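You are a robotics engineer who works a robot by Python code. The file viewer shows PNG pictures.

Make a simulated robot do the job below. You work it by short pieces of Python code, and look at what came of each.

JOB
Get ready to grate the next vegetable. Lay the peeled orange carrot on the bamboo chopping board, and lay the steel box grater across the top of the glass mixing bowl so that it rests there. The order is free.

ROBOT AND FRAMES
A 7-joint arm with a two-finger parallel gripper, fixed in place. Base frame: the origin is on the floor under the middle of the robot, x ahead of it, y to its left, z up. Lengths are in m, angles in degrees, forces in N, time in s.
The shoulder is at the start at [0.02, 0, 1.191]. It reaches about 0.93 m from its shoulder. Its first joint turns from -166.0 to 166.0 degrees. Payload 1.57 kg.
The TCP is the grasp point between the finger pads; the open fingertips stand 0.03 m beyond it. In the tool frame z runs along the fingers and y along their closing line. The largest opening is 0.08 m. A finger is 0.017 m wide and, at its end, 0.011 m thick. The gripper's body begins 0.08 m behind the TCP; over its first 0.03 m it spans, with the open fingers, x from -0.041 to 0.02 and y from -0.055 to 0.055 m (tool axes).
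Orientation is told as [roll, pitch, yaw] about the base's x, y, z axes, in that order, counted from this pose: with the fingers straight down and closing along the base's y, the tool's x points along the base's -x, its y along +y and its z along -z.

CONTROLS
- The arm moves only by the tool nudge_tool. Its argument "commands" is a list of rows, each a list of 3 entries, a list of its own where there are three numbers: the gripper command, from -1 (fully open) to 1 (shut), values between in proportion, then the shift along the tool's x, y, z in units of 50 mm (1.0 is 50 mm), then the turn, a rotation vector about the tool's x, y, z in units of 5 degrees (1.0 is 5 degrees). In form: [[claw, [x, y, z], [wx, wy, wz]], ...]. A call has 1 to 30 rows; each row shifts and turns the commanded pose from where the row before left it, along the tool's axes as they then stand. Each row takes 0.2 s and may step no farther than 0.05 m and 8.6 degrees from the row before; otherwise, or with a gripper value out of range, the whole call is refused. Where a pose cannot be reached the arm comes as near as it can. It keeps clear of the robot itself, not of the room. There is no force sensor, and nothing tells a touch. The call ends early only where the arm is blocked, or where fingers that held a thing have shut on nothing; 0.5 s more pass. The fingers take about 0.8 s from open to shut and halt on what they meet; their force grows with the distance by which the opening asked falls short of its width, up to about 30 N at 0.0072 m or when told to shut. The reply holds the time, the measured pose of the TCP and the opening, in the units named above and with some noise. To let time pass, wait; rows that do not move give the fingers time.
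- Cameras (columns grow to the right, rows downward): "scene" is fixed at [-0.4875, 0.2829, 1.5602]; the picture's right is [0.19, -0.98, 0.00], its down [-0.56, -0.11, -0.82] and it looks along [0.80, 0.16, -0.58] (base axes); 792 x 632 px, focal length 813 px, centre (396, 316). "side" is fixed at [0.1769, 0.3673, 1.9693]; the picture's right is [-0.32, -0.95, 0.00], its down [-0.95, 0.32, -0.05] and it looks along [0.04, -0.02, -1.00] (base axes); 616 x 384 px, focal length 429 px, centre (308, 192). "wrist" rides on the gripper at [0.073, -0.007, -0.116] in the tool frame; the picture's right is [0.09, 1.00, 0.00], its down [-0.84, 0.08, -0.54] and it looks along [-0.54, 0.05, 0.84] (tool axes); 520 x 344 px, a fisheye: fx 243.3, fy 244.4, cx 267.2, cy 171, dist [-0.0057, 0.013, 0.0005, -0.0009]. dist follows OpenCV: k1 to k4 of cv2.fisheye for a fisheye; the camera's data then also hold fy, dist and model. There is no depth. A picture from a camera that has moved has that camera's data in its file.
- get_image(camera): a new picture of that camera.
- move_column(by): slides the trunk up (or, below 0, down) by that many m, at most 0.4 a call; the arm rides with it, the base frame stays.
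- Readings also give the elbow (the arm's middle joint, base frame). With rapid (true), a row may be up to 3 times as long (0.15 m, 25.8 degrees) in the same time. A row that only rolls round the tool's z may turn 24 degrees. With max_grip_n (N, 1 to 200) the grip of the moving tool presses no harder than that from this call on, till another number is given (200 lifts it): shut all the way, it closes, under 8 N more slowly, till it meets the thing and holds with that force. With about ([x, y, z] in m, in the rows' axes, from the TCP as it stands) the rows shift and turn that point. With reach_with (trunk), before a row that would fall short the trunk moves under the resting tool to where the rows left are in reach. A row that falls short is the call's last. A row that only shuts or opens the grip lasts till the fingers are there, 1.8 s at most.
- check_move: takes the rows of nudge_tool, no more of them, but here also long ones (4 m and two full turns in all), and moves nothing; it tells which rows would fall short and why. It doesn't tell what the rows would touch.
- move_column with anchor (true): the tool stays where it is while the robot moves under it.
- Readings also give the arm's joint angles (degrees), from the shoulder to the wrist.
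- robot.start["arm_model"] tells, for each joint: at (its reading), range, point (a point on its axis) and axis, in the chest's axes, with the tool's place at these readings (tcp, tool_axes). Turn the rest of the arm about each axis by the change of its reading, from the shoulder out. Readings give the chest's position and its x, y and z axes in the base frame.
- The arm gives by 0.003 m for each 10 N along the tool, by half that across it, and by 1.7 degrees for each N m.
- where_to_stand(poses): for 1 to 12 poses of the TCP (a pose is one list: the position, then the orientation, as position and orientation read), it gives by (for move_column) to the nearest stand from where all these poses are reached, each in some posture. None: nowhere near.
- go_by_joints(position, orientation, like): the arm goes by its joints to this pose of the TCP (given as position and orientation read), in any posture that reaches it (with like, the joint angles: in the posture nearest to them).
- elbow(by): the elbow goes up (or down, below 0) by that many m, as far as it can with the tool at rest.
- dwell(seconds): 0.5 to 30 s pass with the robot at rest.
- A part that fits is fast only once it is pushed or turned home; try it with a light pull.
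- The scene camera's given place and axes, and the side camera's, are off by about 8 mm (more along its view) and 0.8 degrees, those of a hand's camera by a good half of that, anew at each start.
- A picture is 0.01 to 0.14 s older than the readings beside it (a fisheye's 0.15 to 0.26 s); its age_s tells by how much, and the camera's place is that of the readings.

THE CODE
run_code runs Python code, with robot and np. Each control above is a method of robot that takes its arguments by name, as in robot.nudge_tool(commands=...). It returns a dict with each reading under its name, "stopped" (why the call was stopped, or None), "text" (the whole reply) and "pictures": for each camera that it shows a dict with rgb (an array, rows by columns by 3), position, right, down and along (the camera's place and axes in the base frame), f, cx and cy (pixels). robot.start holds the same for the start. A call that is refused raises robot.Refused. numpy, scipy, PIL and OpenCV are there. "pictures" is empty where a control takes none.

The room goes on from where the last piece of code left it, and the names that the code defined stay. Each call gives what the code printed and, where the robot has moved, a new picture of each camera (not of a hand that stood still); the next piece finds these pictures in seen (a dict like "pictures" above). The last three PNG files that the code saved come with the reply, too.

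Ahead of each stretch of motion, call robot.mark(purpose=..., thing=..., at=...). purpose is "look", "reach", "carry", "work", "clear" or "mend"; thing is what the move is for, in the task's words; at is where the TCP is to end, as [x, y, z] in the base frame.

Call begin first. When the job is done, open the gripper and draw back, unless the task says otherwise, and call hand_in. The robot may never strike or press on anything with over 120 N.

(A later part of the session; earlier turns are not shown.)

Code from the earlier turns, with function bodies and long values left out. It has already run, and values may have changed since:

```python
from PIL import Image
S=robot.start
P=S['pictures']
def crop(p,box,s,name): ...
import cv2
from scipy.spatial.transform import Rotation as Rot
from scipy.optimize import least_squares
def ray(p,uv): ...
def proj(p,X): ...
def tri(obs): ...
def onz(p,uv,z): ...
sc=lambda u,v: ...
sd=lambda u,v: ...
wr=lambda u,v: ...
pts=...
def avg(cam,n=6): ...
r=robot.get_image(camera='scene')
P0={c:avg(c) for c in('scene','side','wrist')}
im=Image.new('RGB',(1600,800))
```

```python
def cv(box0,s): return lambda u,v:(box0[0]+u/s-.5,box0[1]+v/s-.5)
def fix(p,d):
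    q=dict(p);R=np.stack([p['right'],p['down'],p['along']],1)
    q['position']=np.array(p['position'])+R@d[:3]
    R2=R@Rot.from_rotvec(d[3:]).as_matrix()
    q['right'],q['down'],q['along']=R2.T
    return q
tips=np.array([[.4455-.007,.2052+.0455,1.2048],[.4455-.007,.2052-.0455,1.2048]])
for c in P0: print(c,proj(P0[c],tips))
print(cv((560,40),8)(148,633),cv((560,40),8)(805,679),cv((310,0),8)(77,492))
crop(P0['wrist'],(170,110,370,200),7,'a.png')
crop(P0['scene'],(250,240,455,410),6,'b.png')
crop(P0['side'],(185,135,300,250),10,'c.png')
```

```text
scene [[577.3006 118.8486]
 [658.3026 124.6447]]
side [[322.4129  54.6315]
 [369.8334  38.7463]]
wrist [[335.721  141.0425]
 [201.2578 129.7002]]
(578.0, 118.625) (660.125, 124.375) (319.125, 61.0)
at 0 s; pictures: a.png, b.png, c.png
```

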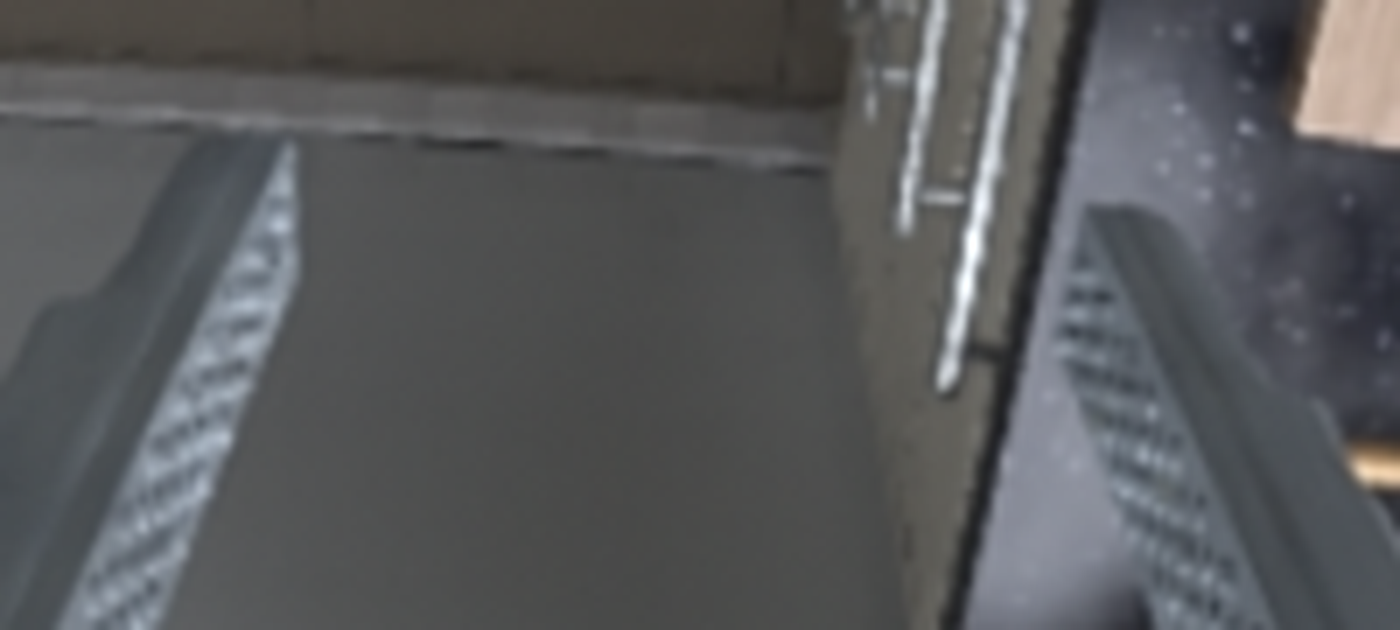

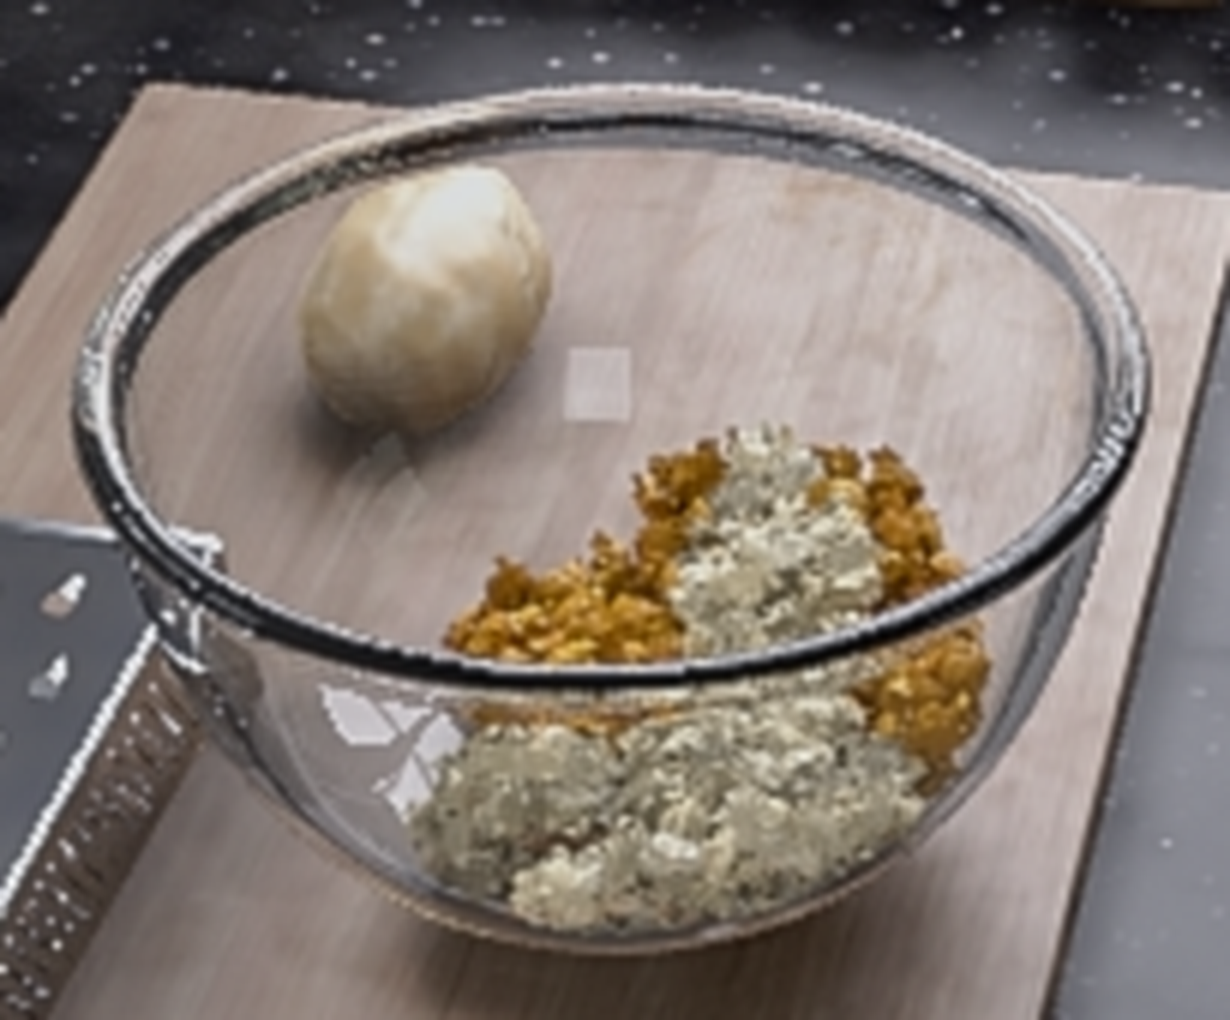

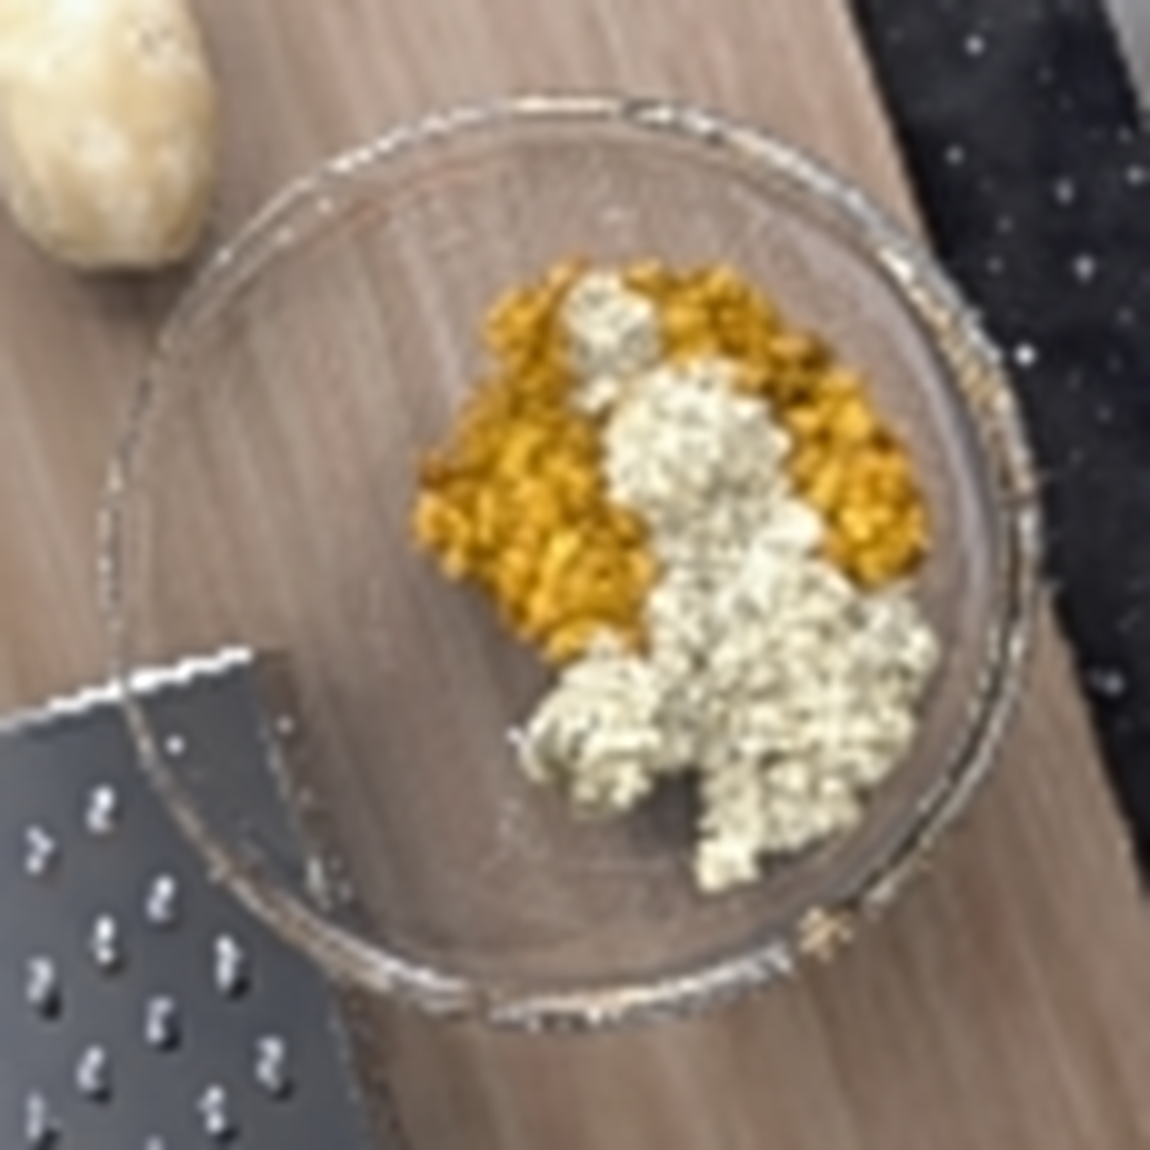

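```python
V={'sc':(P0['scene'],0),'sd':(P0['side'],1),'w0':(P0['wrist'],2)}
s2=cv((0,100),2.5);d2=cv((0,0),4);w2=cv((280,0),4.5)
s3=cv((125,400),10);d3=cv((155,185),10)
OBS={k:dict(zip(['sc','sd','w0'],v)) for k,v in pts.items() if k in('bFL','bFR','bNR','gFL','pot')}
OBS['gFL']['sd']=d3(130,272)
OBS['gFR']={'sd':d3(553,148),'w0':wr(768,220)}
OBS['gNL']={'sc':s3(163,265),'sd':d3(368,1040)}
OBS['gNR']={'sc':s3(1000,400),'sd':d3(748,918)}
OBS['handle']={'sc':s3(460,672),'sd':d3(612,1102)}
OBS['spoonE']={'sc':s2(1135,344),'sd':d2(922,183)}
OBS['spoonT']={'sc':s2(680,300),'sd':d2(463,325),'w0':w2(746,818)}
OBS['cap1']={'sc':s2(382,231),'sd':d2(220,555),'w0':w2(1042,755)}
OBS['cap2']={'sc':s2(324,291),'sd':d2(258,681)}
OBS['cap3']={'sc':s2(260,357),'sd':d2(297,806)}
OBS['cap4']={'sc':s2(189,429),'sd':d2(338,932)}
OBS['stain']={'sc':sc(528,820),'sd':d3(952,812)}
OBS['egg']={'sc':s2(655,158),'sd':d2(318,199),'w0':w2(768,984)}
OBS['h1']={'sc':s3(632,185),'sd':d3(525,898)}
OBS['h2']={'sc':s3(797,170),'sd':d3(587,852)}
OBS['h3']={'sc':s3(963,155),'sd':d3(647,806)}
OBS['car']={'sc':sc(712,1098),'sd':sd(821,1106)}
w3=cv((170,110),7)
KN=[('sc',tips[0],(578.0,118.625),1.),('sc',tips[1],(660.125,124.375),1.),('sd',tips[0],(319.125,61.0),1.),
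    ('w0',np.array([.4455-.007,.2052+.04,1.2048]),w3(1088,207),2.),('w0',np.array([.4455-.007,.2052-.04,1.2048]),w3(293,138),2.)]
s4=cv((250,240),6);d4=cv((185,135),10)
# outer silhouette of the rim
RIM={'sc':[s4(*a) for a in[(72,410),(125,272),(260,172),(450,105),(640,84),(830,103),(1000,168),(1110,270),(1152,385),(1110,500),(980,605),(800,670),(600,692),(400,677),(250,630),(120,535)]],
'sd':[d4(*a) for a in[(570,93),(330,163),(200,275),(130,415),(98,560),(125,725),(215,880),(380,1000),(570,1033),(780,975),(950,840),(1042,560),(1000,350),(900,235),(730,122)]],
'w0':[wr(*a) for a in[(385,60),(398,180),(440,290),(520,390),(600,455),(700,486),(800,455),(880,380)]]}
def rimres(p,uvs,C,R,rt=.004):
    th=np.linspace(0,2*np.pi,1441);Q=C+R*np.stack([np.cos(th),np.sin(th),0*th],1)
    out=[]
    for uv in uvs:
        o,d=ray(p,uv);dist=np.linalg.norm(np.cross(Q-o,d),axis=1).min()
        X=o+d*(C[2]-o[2])/d[2];sg=np.sign(np.linalg.norm(X-C)-R)
        out.append((sg*dist-rt)/np.linalg.norm(X-o)*p['f'])
    return out
def BA():
    names=list(OBS)
    X0=[tri([(V[v][0],uv) for v,uv in OBS[n].items()])[0] for n in names]
    x0=np.r_[np.zeros(18),.28,.5,1.02,.1,np.ravel(X0)]
    def f(x,det=False):
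        D=x[:18].reshape(3,6);cam={v:fix(p,D[i]) for v,(p,i) in V.items()};X=dict(zip(names,x[22:].reshape(-1,3)))
        r=[]
        for i,s in enumerate([1,1,.55]): r+=list(D[i]/(s*np.array([.005,.005,.009,.009,.009,.009])))
        for n in names:
            for v,uv in OBS[n].items():
                e=proj(cam[v],X[n])[0]-uv; r+=list(e/(1.5 if n in('car','pot') else .6))
                if det and np.abs(e).max()>1: print('  res',n,v,e)
        for v,Q,uv,s in KN:
            e=proj(cam[v],Q)[0]-uv;r+=list(e/s)
            if det: print('  known',v,e)
        for v,uvs in RIM.items():
            e=rimres(cam[v],uvs,x[18:21],x[21]);r+=list(np.array(e)/.8)
            if det: print('  rim',v,np.round(e,1))
        r+=[(X['bFL'][2]-X['bFR'][2])/.0005,(X['bNR'][2]-X['bFR'][2])/.0005,(X['stain'][2]-X['bFR'][2])/.0008]
        return (cam,X,D) if det else np.array(r)
    s=least_squares(f,x0,loss='soft_l1',x_scale=.01)
    cam,X,D=f(s.x,True)
    sd_=np.sqrt(np.diag(np.linalg.inv(s.jac.T@s.jac)))
    print(D);print('rim',s.x[18:22],sd_[18:22])
    for i,n in enumerate(names):print(n,X[n],sd_[22+3*i:25+3*i])
    return cam,X,D,s.x[18:22]
cam,X,D,rim=BA()
for k in('carL','carR'):print(k,tri([(cam['sc'],pts[k][0]),(cam['sd'],pts[k][1])]))
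```

```text
res spoonT sd [0.1264 1.9596]
  res spoonT w0 [-1.2118  0.6082]
  res egg w0 [ 1.2346 -0.135 ]
  known sc [-0.1687 -0.2307]
  known sc [-0.494  -0.1164]
  known sd [ 1.3481 -0.0832]
  known w0 [-0.8205 -0.1824]
  known w0 [0.0336 0.4129]
  rim sc [ 0.2 -0.3 -1.1 -0.8 -0.3  0.1 -0.1 -0.8  0.4  0.3 -0.6 -1.2 -1.6 -0.7
  0.   0.5]
  rim sd [ 0.2 -0.1  0.1 -0.4  0.3  0.3  0.6  0.8  0.3 -0.3  0.5  0.4  1.  -0.5
 -0. ]
  rim w0 [ 0.   0.9  0.8 -0.7 -0.2  0.7  0.1 -0.1]
[[ 0.0003  0.0019  0.0102  0.0037  0.0014 -0.0006]
 [ 0.0038 -0.0043 -0.0042  0.0068  0.0002 -0.0025]
 [ 0.0005  0.0016 -0.0091 -0.0022  0.0008  0.002 ]]
rim [0.2778 0.484  1.0286 0.0994] [0.0022 0.0025 0.0027 0.0009]
bFL [0.5323 0.6705 0.9227] [0.0034 0.0045 0.0039]
bFR [0.5328 0.3915 0.9227] [0.0028 0.0021 0.0039]
bNR [0.073  0.3893 0.9227] [0.0034 0.0022 0.0039]
gFL [0.2922 0.6735 0.9639] [0.0028 0.0043 0.0038]
pot [0.4299 0.5694 0.9373] [0.0037 0.004  0.005 ]
gFR [0.2877 0.5678 0.9719] [0.0025 0.0037 0.0045]
gNL [0.1038 0.6772 0.9553] [0.0037 0.0044 0.004 ]
gNR [0.1025 0.5822 0.9543] [0.0037 0.0036 0.004 ]
handle [0.07   0.6314 0.9367] [0.0039 0.004  0.0042]
spoonE [0.6463 0.411  0.9169] [0.0044 0.0025 0.0044]
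spoonT [0.647  0.7131 0.9169] [0.0054 0.0053 0.0053]
cap1 [0.5272 0.8501 1.0111] [0.0036 0.0062 0.0041]
cap2 [0.4524 0.8509 1.0101] [0.0035 0.0061 0.0042]
cap3 [0.3781 0.8515 1.0088] [0.0033 0.006  0.0041]
cap4 [0.3028 0.8509 1.0091] [0.0033 0.006  0.004 ]
stain [0.1076 0.5359 0.9225] [0.0034 0.0032 0.0039]
egg [0.7245 0.75   0.9794] [0.0055 0.0057 0.0048]
h1 [0.1236 0.6316 0.9572] [0.0035 0.0039 0.0039]
h2 [0.1291 0.6148 0.9575] [0.0035 0.0038 0.0039]
h3 [0.1348 0.598  0.9576] [0.0034 0.0036 0.0039]
car [0.0168 0.4529 0.9207] [0.0048 0.0031 0.0058]
carL (array([0.0284, 0.5185, 0.9143]), [0.0011, 0.0011])
carR (array([0.0059, 0.3891, 0.9191]), [0.0006, 0.0006])
at 0 s; pictures: none, as the robot has not moved
```

```python
from scipy.spatial.transform import Slerp
from scipy.interpolate import CubicSpline, PchipInterpolator
R0=Rot.from_matrix(np.diag([-1.,1,-1]))
def RR(o): return Rot.from_euler('xyz',o,degrees=True)*R0
cmd={'p':np.array([.4455,.2052,1.2348]),'R':RR([0,0,0]),'w':.08}
claw=lambda w:float(np.clip(1-w/.04,-1,1))
def bez(C,n=400):
    t=np.linspace(0,1,n)[:,None];Q=[np.array(c,float)+0*t for c in C]
    while len(Q)>1:Q=[(1-t)*a+t*b for a,b in zip(Q[:-1],Q[1:])]
    return Q[0]
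def plan(ctrl,ori=None,w=None,n=10,ease=.6,rspan=(0,1)):
    Q=bez([cmd['p']]+list(ctrl));L=np.r_[0,np.cumsum(np.linalg.norm(np.diff(Q,axis=0),axis=1))]
    t=np.arange(1,n+1)/n;s=t-ease*np.sin(2*np.pi*t)/(2*np.pi)
    R1=cmd['R'] if ori is None else (ori if isinstance(ori,Rot) else RR(ori));w1=cmd['w'] if w is None else w
    sl=Slerp([0,1],Rot.concatenate([cmd['R'],R1]))
    rows=[];p,R=cmd['p'],cmd['R']
    for si in np.clip(s,0,1):
        q=np.array([np.interp(si*L[-1],L,Q[:,k]) for k in range(3)]);Rn=sl(np.clip((si-rspan[0])/(rspan[1]-rspan[0]),0,1))
        rows.append([claw(cmd['w']+(w1-cmd['w'])*si),(R.inv().apply(q-p)/.05).tolist(),((R.inv()*Rn).as_rotvec(degrees=True)/5).tolist()])
        p,R=q,Rn
    return rows,{'p':p,'R':R,'w':w1}
def go(*a,kw={},**k):
    global last
    rows,new=plan(*a,**k)
    last=robot.nudge_tool(commands=rows,**kw);cmd.update(new)
    print(last['text'],'\nstopped',last['stopped'],'cmd',cmd['p']);return last
rows,new=plan([[.2,.42,1.2],[.017,.458,1.15],[.017,.458,1.03]],[0,0,80],.06,n=18,ease=.5)
print(max(np.linalg.norm(r[1]) for r in rows),max(np.linalg.norm(r[2]) for r in rows)*5)
print(robot.check_move(commands=rows)['text'])
print(robot.where_to_stand(poses=[[.017,.458,.935,0,0,80],[.115,.47,.955,0,0,90],[.07,.63,.955,0,0,90],[.05,.69,1.12,0,0,90],[.15,.484,1.065,0,0,90]])['text'])
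```

```text
0.9576419861254788 6.621812302335605
every row is in reach
by: None
at 0 s; pictures: scene, wrist, side
```

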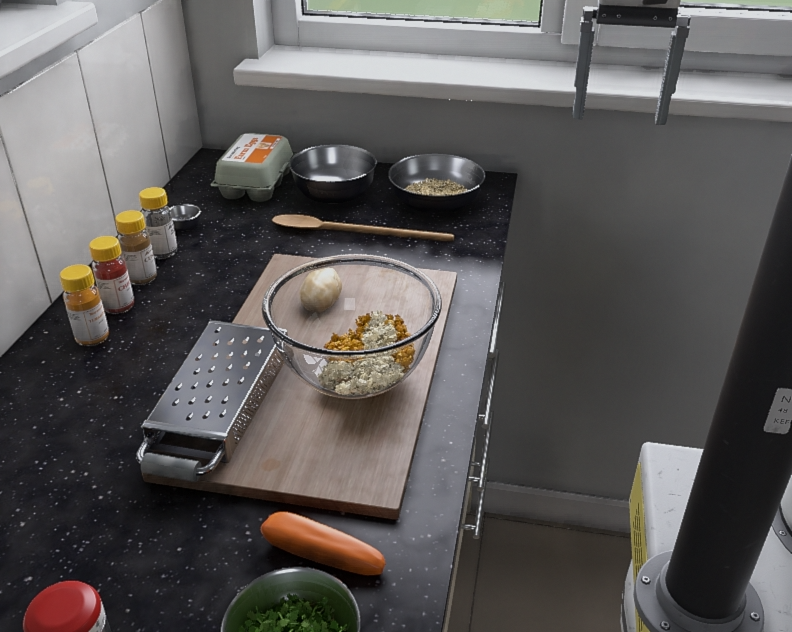

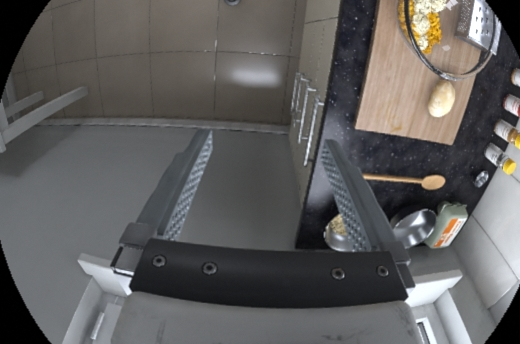

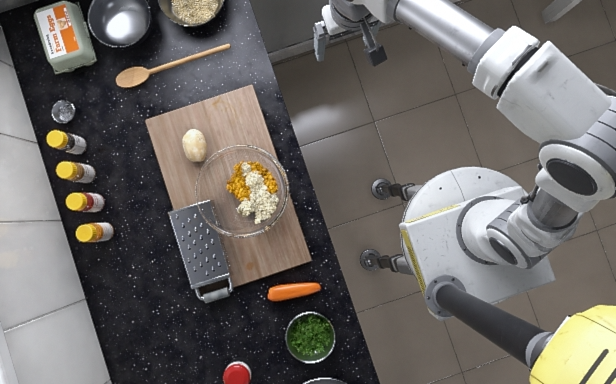

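```python
for ps in [[.017,.458,.935,0,0,80],[.115,.47,.955,0,0,90],[.07,.63,.955,0,0,90],[.05,.69,1.12,0,0,90],[.04,.665,1.0,0,0,90],[.04,.665,1.1,0,0,90],[.15,.484,1.065,0,0,90],[.07,.63,.955,0,-12,90],[.05,.685,1.12,0,-12,90]]:
    rows,_=plan([[.017,.458,1.1]],[0,0,80],.06,n=1)
    sv=dict(cmd);cmd.update(_);r2,_=plan([ps[:3]],ps[3:],n=1);cmd.update(sv)
    print(ps,RR(ps[3:]).apply([0,0,1]),robot.where_to_stand(poses=[ps])['text'],'|',robot.check_move(commands=rows+r2)['text'])
```

```text
[0.017, 0.458, 0.935, 0, 0, 80] [ 0.  0. -1.] by: 0.0 | every row is in reach
[0.115, 0.47, 0.955, 0, 0, 90] [ 0.  0. -1.] by: 0.0 | every row is in reach
[0.07, 0.63, 0.955, 0, 0, 90] [ 0.  0. -1.] by: 0.0 | every row is in reach
[0.05, 0.69, 1.12, 0, 0, 90] [ 0.  0. -1.] by: None | would fall short: row 2 (row 2: the arm is stretched; short by 0.005 m and 0.0 degrees; the last pose is in reach with the trunk moved by 0.05 m; with reach_with the robot looks for a place from which the rows are in reach)
[0.04, 0.665, 1.0, 0, 0, 90] [ 0.  0. -1.] by: 0.0 | every row is in reach
[0.04, 0.665, 1.1, 0, 0, 90] [ 0.  0. -1.] by: 0.1 | every row is in reach
[0.15, 0.484, 1.065, 0, 0, 90] [ 0.  0. -1.] by: 0.0 | every row is in reach
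[0.07, 0.63, 0.955, 0, -12, 90] [ 0.      0.2079 -0.9781] by: 0.0 | every row is in reach
[0.05, 0.685, 1.12, 0, -12, 90] [ 0.      0.2079 -0.9781] by: 0.1 | every row is in reach
at 0 s; pictures: scene, wrist, side
```

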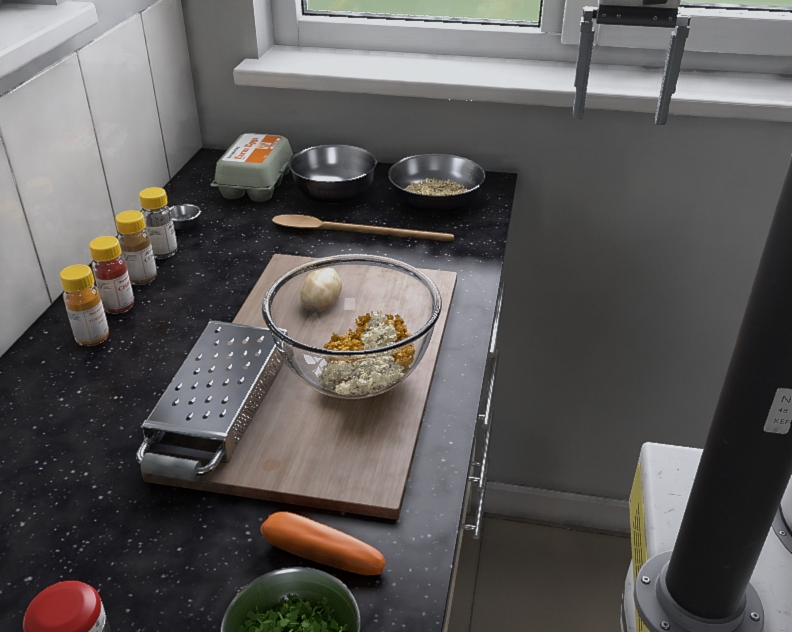

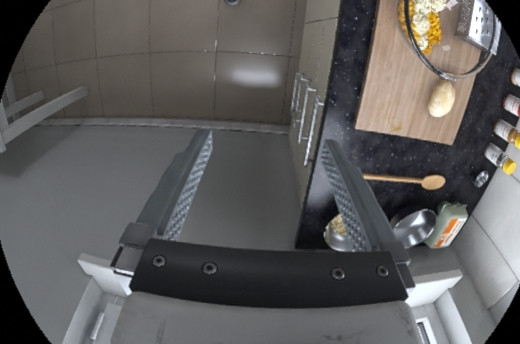

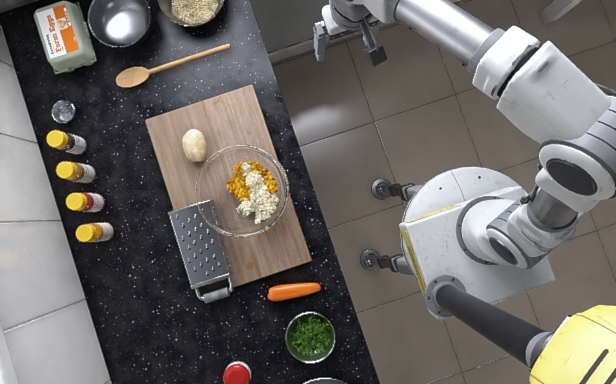

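```python
robot.mark(purpose='reach',thing='peeled orange carrot',at=[.017,.458,.938])
go([[.2,.42,1.2],[.017,.458,1.15],[.017,.458,1.03]],[0,0,80],.06,n=18,ease=.5)
P1={c:avg(c,3) for c in('scene','side','wrist')}
crop(P1['wrist'],(0,0,520,344),3,'a.png')
print({k:v for k,v in P1['wrist'].items() if k!='rgb'})
```

```text
t: 4.2
position: [0.0159, 0.4561, 1.0314]
orientation: [-0.1, 0.1, 80.0]
width: 0.0611
joint angles: [-65.7, 33.1, 31.5, 109.0, -24.1, 44.7, 30.5]
elbow: [0.0917, 0.2094, 1.4765]
joints allow a turn about the tool's z of: [170.0, -230.0]
trunk travel left (down, up): [-0.371, 0.109]
chest position: [0.0017, 0.0001, 1.1901]
chest axes: [[1.0, 0.0, 0.0], [0.0, 1.0, 0.0002], [0.0, -0.0002, 1.0]] 
stopped None cmd [0.017 0.458 1.03 ]
{'position': array([0.0097, 0.3835, 1.1475]), 'right': array([-0.9966,  0.0824, -0.0012]), 'down': array([0.0687, 0.8384, 0.5407]), 'along': array([ 0.0456,  0.5387, -0.8413]), 'f': 243.3, 'cx': 267.2, 'cy': 171.0, 'fy': 244.4, 'dist': array([-0.0057,  0.013 ,  0.0005, -0.0009]), 'model': 'fisheye', 'age_s': 0.227}
at 4 s; pictures: scene, wrist, side, a.png
```

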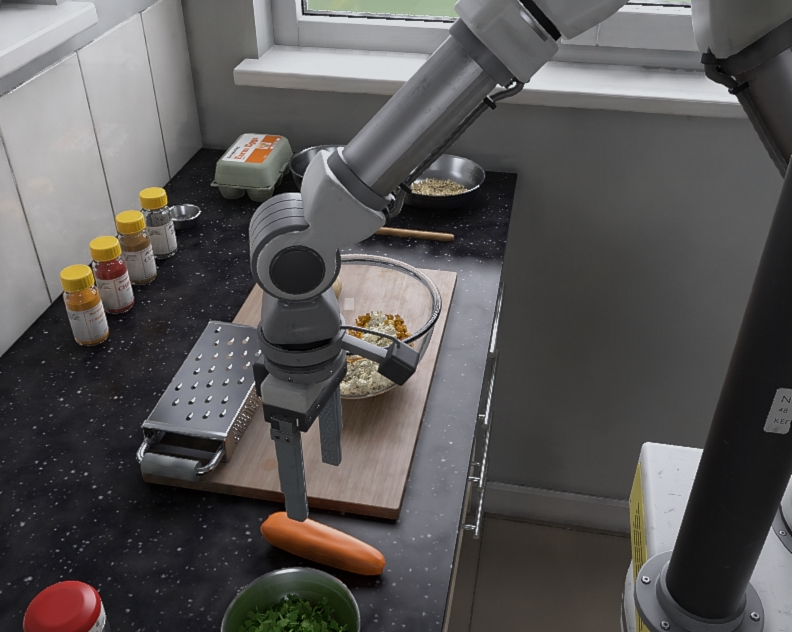

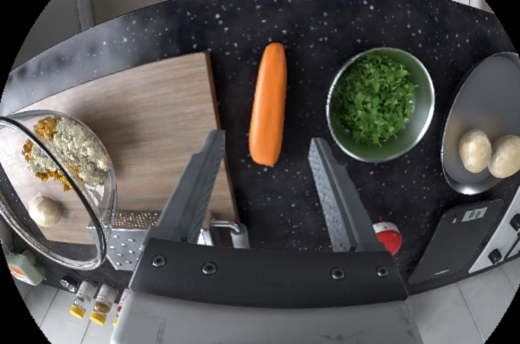

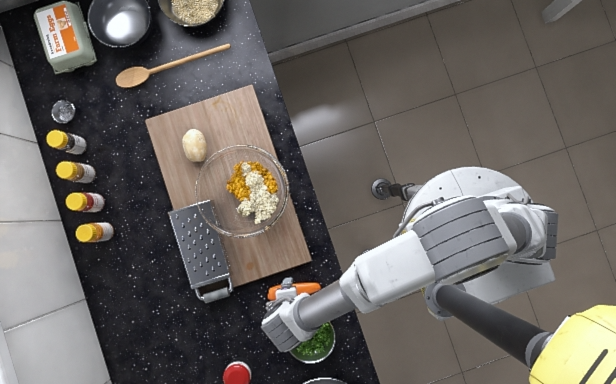

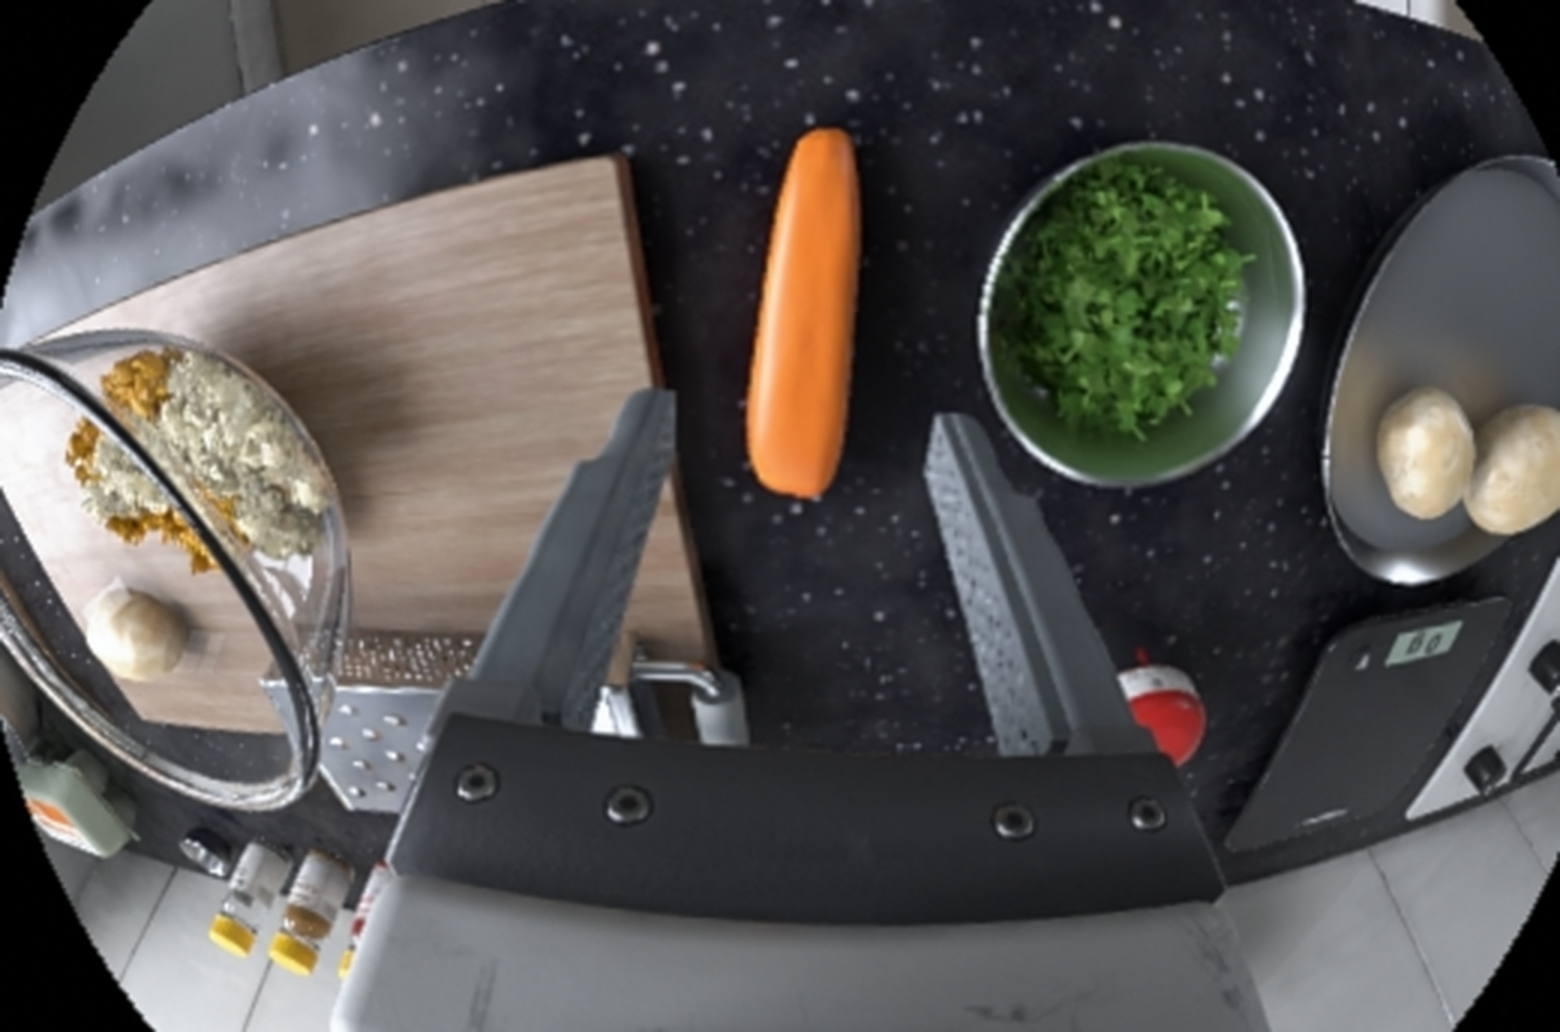

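```python
w4=cv((0,0),3)
V['w1']=(P1['wrist'],2)
OBS['bNR']['w1']=w4(614,153);OBS['pot']['w1']=w4(135,634);OBS['bFL']['w1']=w4(140,720)
OBS['gFL']['w1']=w4(352,811);OBS['gFR']['w1']=w4(262,682);OBS['gNR']['w1']=w4(628,685)
OBS['cap1']['w1']=w4(229,941);OBS['cap2']['w1']=w4(293,962)
OBS['bNRlow']={'sc':sc(971,1015),'w1':w4(628,155)}
RIM['w1']=[w4(*a) for a in[(15,348),(100,398),(190,500),(260,600),(305,690),(319,760),(255,810),(150,768),(60,685)]]
cam,X,D,rim=BA()
for k,uv in(('carL',(793,492)),('carR',(828,130))):print(k,tri([(cam['sc'],pts[k][0]),(cam['sd'],pts[k][1]),(cam['w1'],w4(*uv))]))
for a,b in[((749,420),(846,428)),((760,320),(855,328)),((782,200),(860,206))]:
    A,B=onz(cam['w1'],w4(*a),.918),onz(cam['w1'],w4(*b),.918);print((A+B)/2,np.linalg.norm(A-B))
Rm=RR(last['orientation']);pm=np.array(last['position'])
print(proj(cam['sc'],pm+Rm.apply([[0,.0305+.011,.03],[0,-.0305,.03]])))
crop(P1['scene'],(260,430,400,590),7,'a.png')
```

```text
res bFL w1 [1.5458 0.4513]
  res gFL w1 [-0.2379 -1.5794]
  res gNR sd [1.0146 0.2807]
  res spoonT sd [0.1311 1.894 ]
  res spoonT w0 [-1.1589  0.6273]
  res egg w0 [ 1.2984 -0.1108]
  known sc [-0.0853 -0.1224]
  known sc [-1.0121 -0.0322]
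  known sd [ 1.2775 -0.2712]
  known w0 [-1.422   0.8225]
  known w0 [0.1745 1.4943]
  rim sc [ 0.6 -0.1 -1.  -0.8 -0.4 -0.  -0.2 -0.8  0.4  0.3 -0.6 -1.1 -1.5 -0.6
  0.3  0.9]
  rim sd [ 0.1 -0.1  0.1 -0.3  0.4  0.5  0.8  1.   0.6 -0.   0.7  0.5  1.1 -0.5
 -0.1]
  rim w0 [ 0.1  1.   0.9 -0.6 -0.2  0.6  0.  -0.2]
  rim w1 [ 1.7  0.2 -2.1 -2.3 -1.8 -0.1  0.2 -2.2 -5.1]
[[-0.0019  0.0016  0.0032  0.0018  0.0019 -0.0003]
 [ 0.0029 -0.005  -0.0101  0.0033  0.0013 -0.0023]
 [ 0.0007  0.0012 -0.0103 -0.0009  0.0007  0.0019]]
rim [0.2761 0.4854 1.028  0.0998] [0.0014 0.0015 0.0019 0.0005]
bFL [0.5315 0.6724 0.9217] [0.003  0.0026 0.0026]
bFR [0.5317 0.3922 0.9217] [0.0024 0.0015 0.0025]
bNR [0.0695 0.3902 0.9217] [0.0011 0.0013 0.0026]
gFL [0.2898 0.6763 0.9635] [0.0021 0.0025 0.0027]
pot [0.4285 0.5713 0.9363] [0.0034 0.0027 0.0037]
gFR [0.285  0.5729 0.9673] [0.0019 0.0022 0.0027]
gNL [0.1005 0.6799 0.9548] [0.002  0.0027 0.0029]
gNR [0.0976 0.5838 0.9552] [0.0017 0.0024 0.0028]
handle [0.0664 0.6339 0.9362] [0.002  0.0026 0.0031]
spoonE [0.6458 0.4118 0.9153] [0.0038 0.0018 0.0033]
spoonT [0.6468 0.7157 0.9151] [0.0048 0.0031 0.004 ]
cap1 [0.5273 0.8541 1.0092] [0.0033 0.0033 0.0028]
cap2 [0.4514 0.8548 1.0089] [0.0031 0.0034 0.0028]
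cap3 [0.3767 0.8553 1.0079] [0.0029 0.0034 0.003 ]
cap4 [0.301  0.8548 1.0083] [0.0027 0.0034 0.0029]
stain [0.1044 0.5379 0.9216] [0.0016 0.002  0.0026]
egg [0.7248 0.7527 0.9779] [0.0046 0.0032 0.0036]
h1 [0.1204 0.6341 0.9567] [0.002  0.0025 0.0029]
h2 [0.1259 0.6172 0.957 ] [0.002  0.0024 0.0029]
h3 [0.1316 0.6003 0.957 ] [0.0019 0.0023 0.0028]
car [0.0127 0.4543 0.9204] [0.0033 0.0024 0.005 ]
bNRlow [0.0693 0.392  0.9045] [0.0013 0.0013 0.0033]
carL (array([0.0242, 0.5209, 0.9157]), [0.0011, 0.002, 0.002])
carR (array([0.0017, 0.3904, 0.9188]), [0.0004, 0.0009, 0.0005])
[0.0202 0.4934 0.918 ] 0.0353258321621902
[0.0135 0.4559 0.918 ] 0.03247979518738806
[0.0058 0.4147 0.918 ] 0.025157303311779244
[[297.1611 514.8516]
 [331.3955 460.0445]]
at 4 s; pictures: a.png
```

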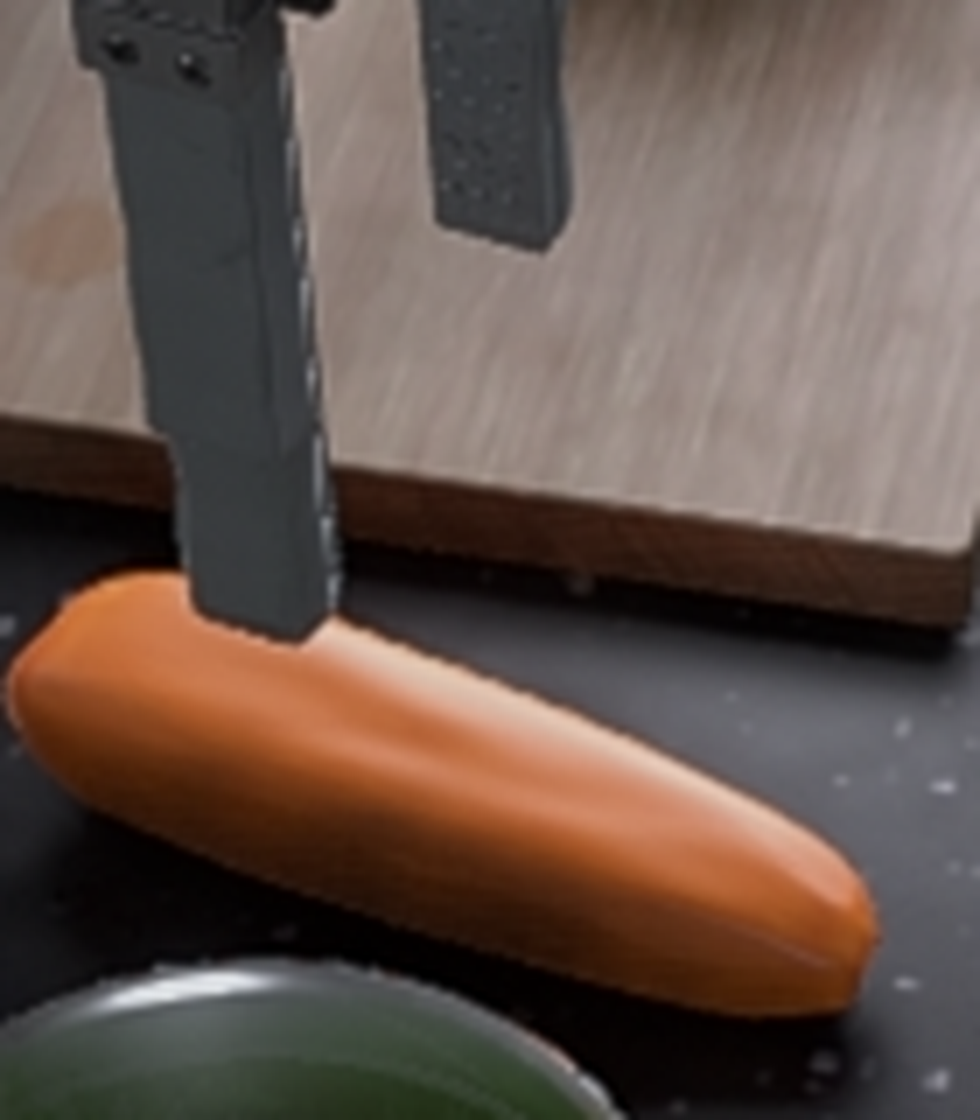

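```python
s5=cv((260,430),7)
pm=np.array(P1['wrist']['position'])-Rm.apply(R0.inv().apply(P0['wrist']['position']-np.array([.4455,.2052,1.2348])));print(pm,last['position'])
pm=np.array(last['position'])
KN+=[('sc',pm+Rm.apply([0,.0305+.011,.03]),s5(245,625),.8),('sc',pm+Rm.apply([0,-.0305,.03]),s5(490,236),.8),
 ('w1',pm+Rm.apply([.007,.0305,.03]),w4(935,414),2.),('w1',pm+Rm.apply([.007,-.0305,.03]),w4(673,391),2.)]
RIM['w1']=RIM['w1'][:-1]
cam,X,D,rim=BA()
for k,uv in(('carL',(793,492)),('carR',(828,130))):print(k,tri([(cam['sc'],pts[k][0]),(cam['sd'],pts[k][1]),(cam['w1'],w4(*uv))]))
for a,b in[((749,420),(846,428)),((760,320),(855,328)),((782,200),(860,206))]:
    A,B=onz(cam['w1'],w4(*a),.92),onz(cam['w1'],w4(*b),.92);print((A+B)/2,np.linalg.norm(A-B))
for i in range(4):print(robot.get_image(camera='wrist')['pictures']['wrist']['position'])
```

```text
[0.0151 0.4559 1.0313] [0.0159, 0.4561, 1.0314]
  res bFL w1 [1.2527 0.5426]
  res gFL w1 [-0.5705 -1.3357]
  res gNR sd [1.1073 0.3285]
  res spoonT sd [0.0954 1.8862]
  res spoonT w0 [-1.0848  0.5569]
  res egg w0 [ 1.3623 -0.213 ]
  known sc [-0.4299  0.3646]
  known sc [-0.9048  0.4071]
  known sd [ 0.9088 -0.5264]
  known w0 [-0.8666  0.7226]
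  known w0 [2.0721 1.3864]
  known sc [ 0.356 -0.403]
  known sc [-0.0016 -0.2293]
  known w1 [-0.8777  1.32  ]
  known w1 [1.4723 1.9455]
  rim sc [ 0.5 -0.2 -1.2 -1.  -0.6 -0.3 -0.5 -1.1  0.3  0.3 -0.5 -1.1 -1.4 -0.6
  0.2  0.8]
  rim sd [ 0.1 -0.1  0.2 -0.3  0.4  0.5  0.8  1.   0.5 -0.1  0.6  0.5  1.  -0.5
 -0.1]
  rim w0 [ 0.3  1.2  1.  -0.5 -0.2  0.6  0.  -0.2]
  rim w1 [ 1.5  0.3 -1.8 -1.9 -1.3  0.4  0.1 -2.4]
[[ 0.0007 -0.0004  0.0078  0.0017  0.0005  0.0005]
 [ 0.0034 -0.0053 -0.0074  0.0034  0.0018 -0.0029]
 [-0.0003  0.0019 -0.0123  0.0005  0.0011  0.0015]]
rim [0.2754 0.4836 1.0312 0.0992] [0.0008 0.0007 0.     0.0004]
bFL [0.5293 0.6696 0.9252] [0.0021 0.0019 0.0013]
bFR [0.5296 0.3911 0.9253] [0.0016 0.0014 0.0012]
bNR [0.0701 0.3891 0.9254] [0.0009 0.0007 0.0013]
gFL [0.2888 0.6732 0.9671] [0.0016 0.0014 0.0014]
pot [0.427  0.5693 0.9395] [0.003  0.0023 0.0029]
gFR [0.284  0.571  0.9702] [0.0015 0.0015 0.0016]
gNL [0.101  0.6766 0.9586] [0.0017 0.0015 0.0018]
gNR [0.0979 0.581  0.959 ] [0.0016 0.0014 0.0017]
handle [0.0671 0.6309 0.9402] [0.0018 0.0014 0.002 ]
spoonE [0.6434 0.4109 0.9183] [0.0032 0.0016 0.0026]
spoonT [0.6439 0.7128 0.9187] [0.0038 0.0024 0.003 ]
cap1 [0.525  0.8501 1.0123] [0.0022 0.0021 0.0019]
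cap2 [0.4497 0.8508 1.0119] [0.0022 0.0022 0.0018]
cap3 [0.3753 0.851  1.0113] [0.0022 0.002  0.002 ]
cap4 [0.3001 0.8504 1.0118] [0.0021 0.002  0.0019]
stain [0.1051 0.5357 0.9252] [0.0013 0.0011 0.0013]
egg [0.7215 0.7496 0.9811] [0.0035 0.0025 0.0028]
h1 [0.1207 0.6311 0.9605] [0.0017 0.0013 0.0018]
h2 [0.1262 0.6143 0.9607] [0.0017 0.0013 0.0018]
h3 [0.1319 0.5975 0.9607] [0.0017 0.0012 0.0018]
car [0.0138 0.4526 0.9244] [0.0032 0.0018 0.0044]
bNRlow [0.0695 0.3908 0.909 ] [0.0012 0.0008 0.002 ]
carL (array([0.0251, 0.5186, 0.9199]), [0.0011, 0.002, 0.0019])
carR (array([0.0028, 0.3891, 0.9229]), [0.0004, 0.0011, 0.0007])
[0.021  0.4924 0.92  ] 0.03530628737425475
[0.0143 0.4549 0.92  ] 0.03246940625657847
[0.0066 0.4137 0.92  ] 0.025155740269025364
[0.0097 0.3835 1.1475]
[0.0097 0.3835 1.1475]
[0.0097 0.3835 1.1475]
[0.0097 0.3835 1.1475]
at 4 s; pictures: none, as the robot has not moved
```

```python
robot.mark(purpose='reach',thing='peeled orange carrot',at=[.0163,.462,.941])
go([[.0163,.462,.941]],n=5)
def grip(w,**kw):
    global last
    last=robot.nudge_tool(commands=[[claw(w),[0,0,0],[0,0,0]]],**kw);cmd['w']=w
    print(last['t'],last['position'],last['orientation'],last['width'],last['stopped']);return last
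if last['stopped'] is None and np.linalg.norm(np.array(last['position'])-cmd['p'])<.005:
    grip(0,max_grip_n=15)
```

```text
t: 5.7
position: [0.016, 0.4618, 0.9405]
orientation: [-0.1, 0.1, 79.9]
width: 0.0611
joint angles: [-71.2, 43.5, 24.6, 108.9, -30.7, 34.4, 35.7]
elbow: [0.0942, 0.2581, 1.4327]
joints allow a turn about the tool's z of: [160.0, -230.0]
trunk travel left (down, up): [-0.371, 0.109]
chest position: [0.0017, 0.0003, 1.1901]
chest axes: [[1.0, 0.0, 0.0], [0.0, 1.0, 0.0], [0.0, 0.0, 1.0]] 
stopped None cmd [0.0163 0.462  0.941 ]
7.2 [0.0162, 0.4618, 0.9405] [-0.1, 0.1, 79.9] 0.0312 None
at 7 s; pictures: scene, wrist, side
```

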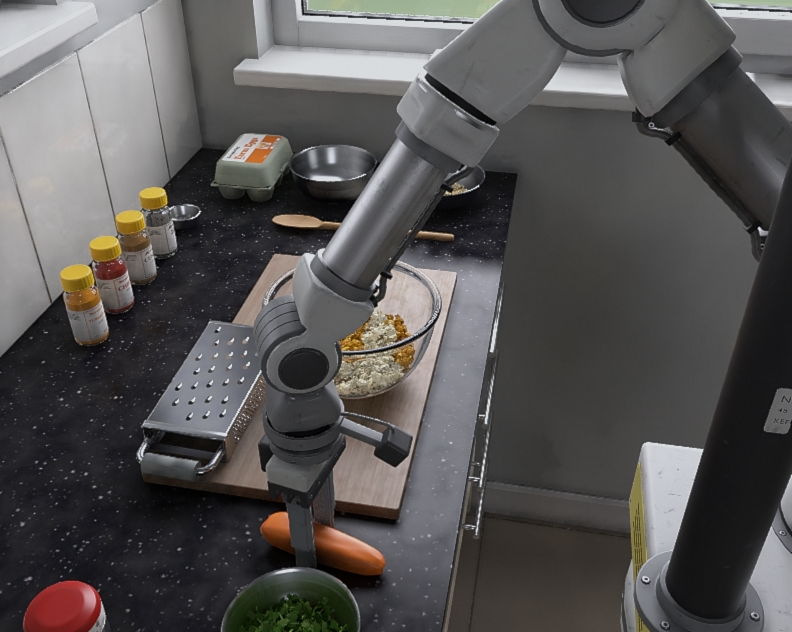

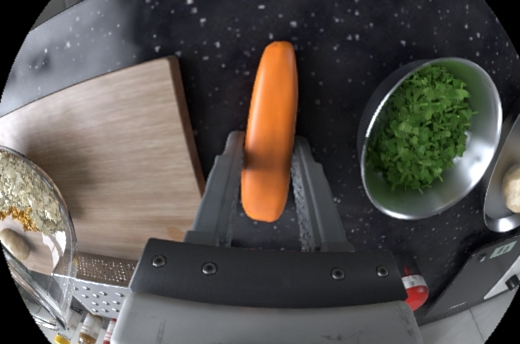

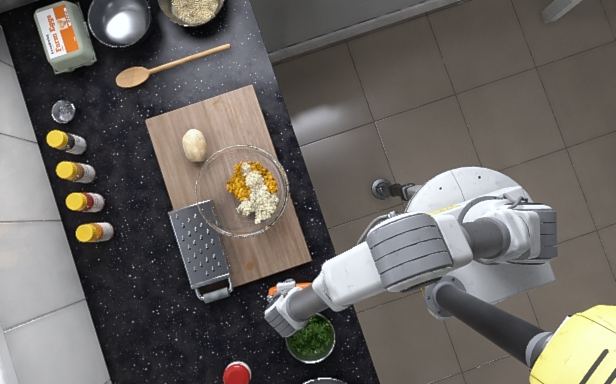

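```python
P2={c:avg(c,2) for c in('scene','wrist')};pose2=last
robot.mark(purpose='carry',thing='peeled orange carrot',at=[.114,.487,.959])
go([[.0163,.462,1.02],[.114,.487,1.04],[.114,.487,.959]],[0,0,90],n=11,ease=.85)
P3={c:avg(c,3) for c in('scene','wrist')};pose3=last
crop(P3['scene'],(230,340,450,540),5,'a.png');crop(P3['wrist'],(0,0,520,344),3,'b.png')
```

```text
t: 9.9
position: [0.1136, 0.4871, 0.959]
orientation: [0.1, 0.2, 90.2]
width: 0.0312
joint angles: [-58.0, 45.5, 28.3, 101.4, -30.8, 41.2, 12.8]
elbow: [0.1534, 0.2421, 1.4227]
joints allow a turn about the tool's z of: [210.0, -210.0]
trunk travel left (down, up): [-0.371, 0.109]
chest position: [0.0018, 0.0003, 1.1901]
chest axes: [[1.0, 0.0, -0.0001], [0.0, 1.0, 0.0], [0.0001, 0.0, 1.0]] 
stopped None cmd [0.114 0.487 0.959]
at 10 s; pictures: scene, wrist, side, a.png, b.png
```

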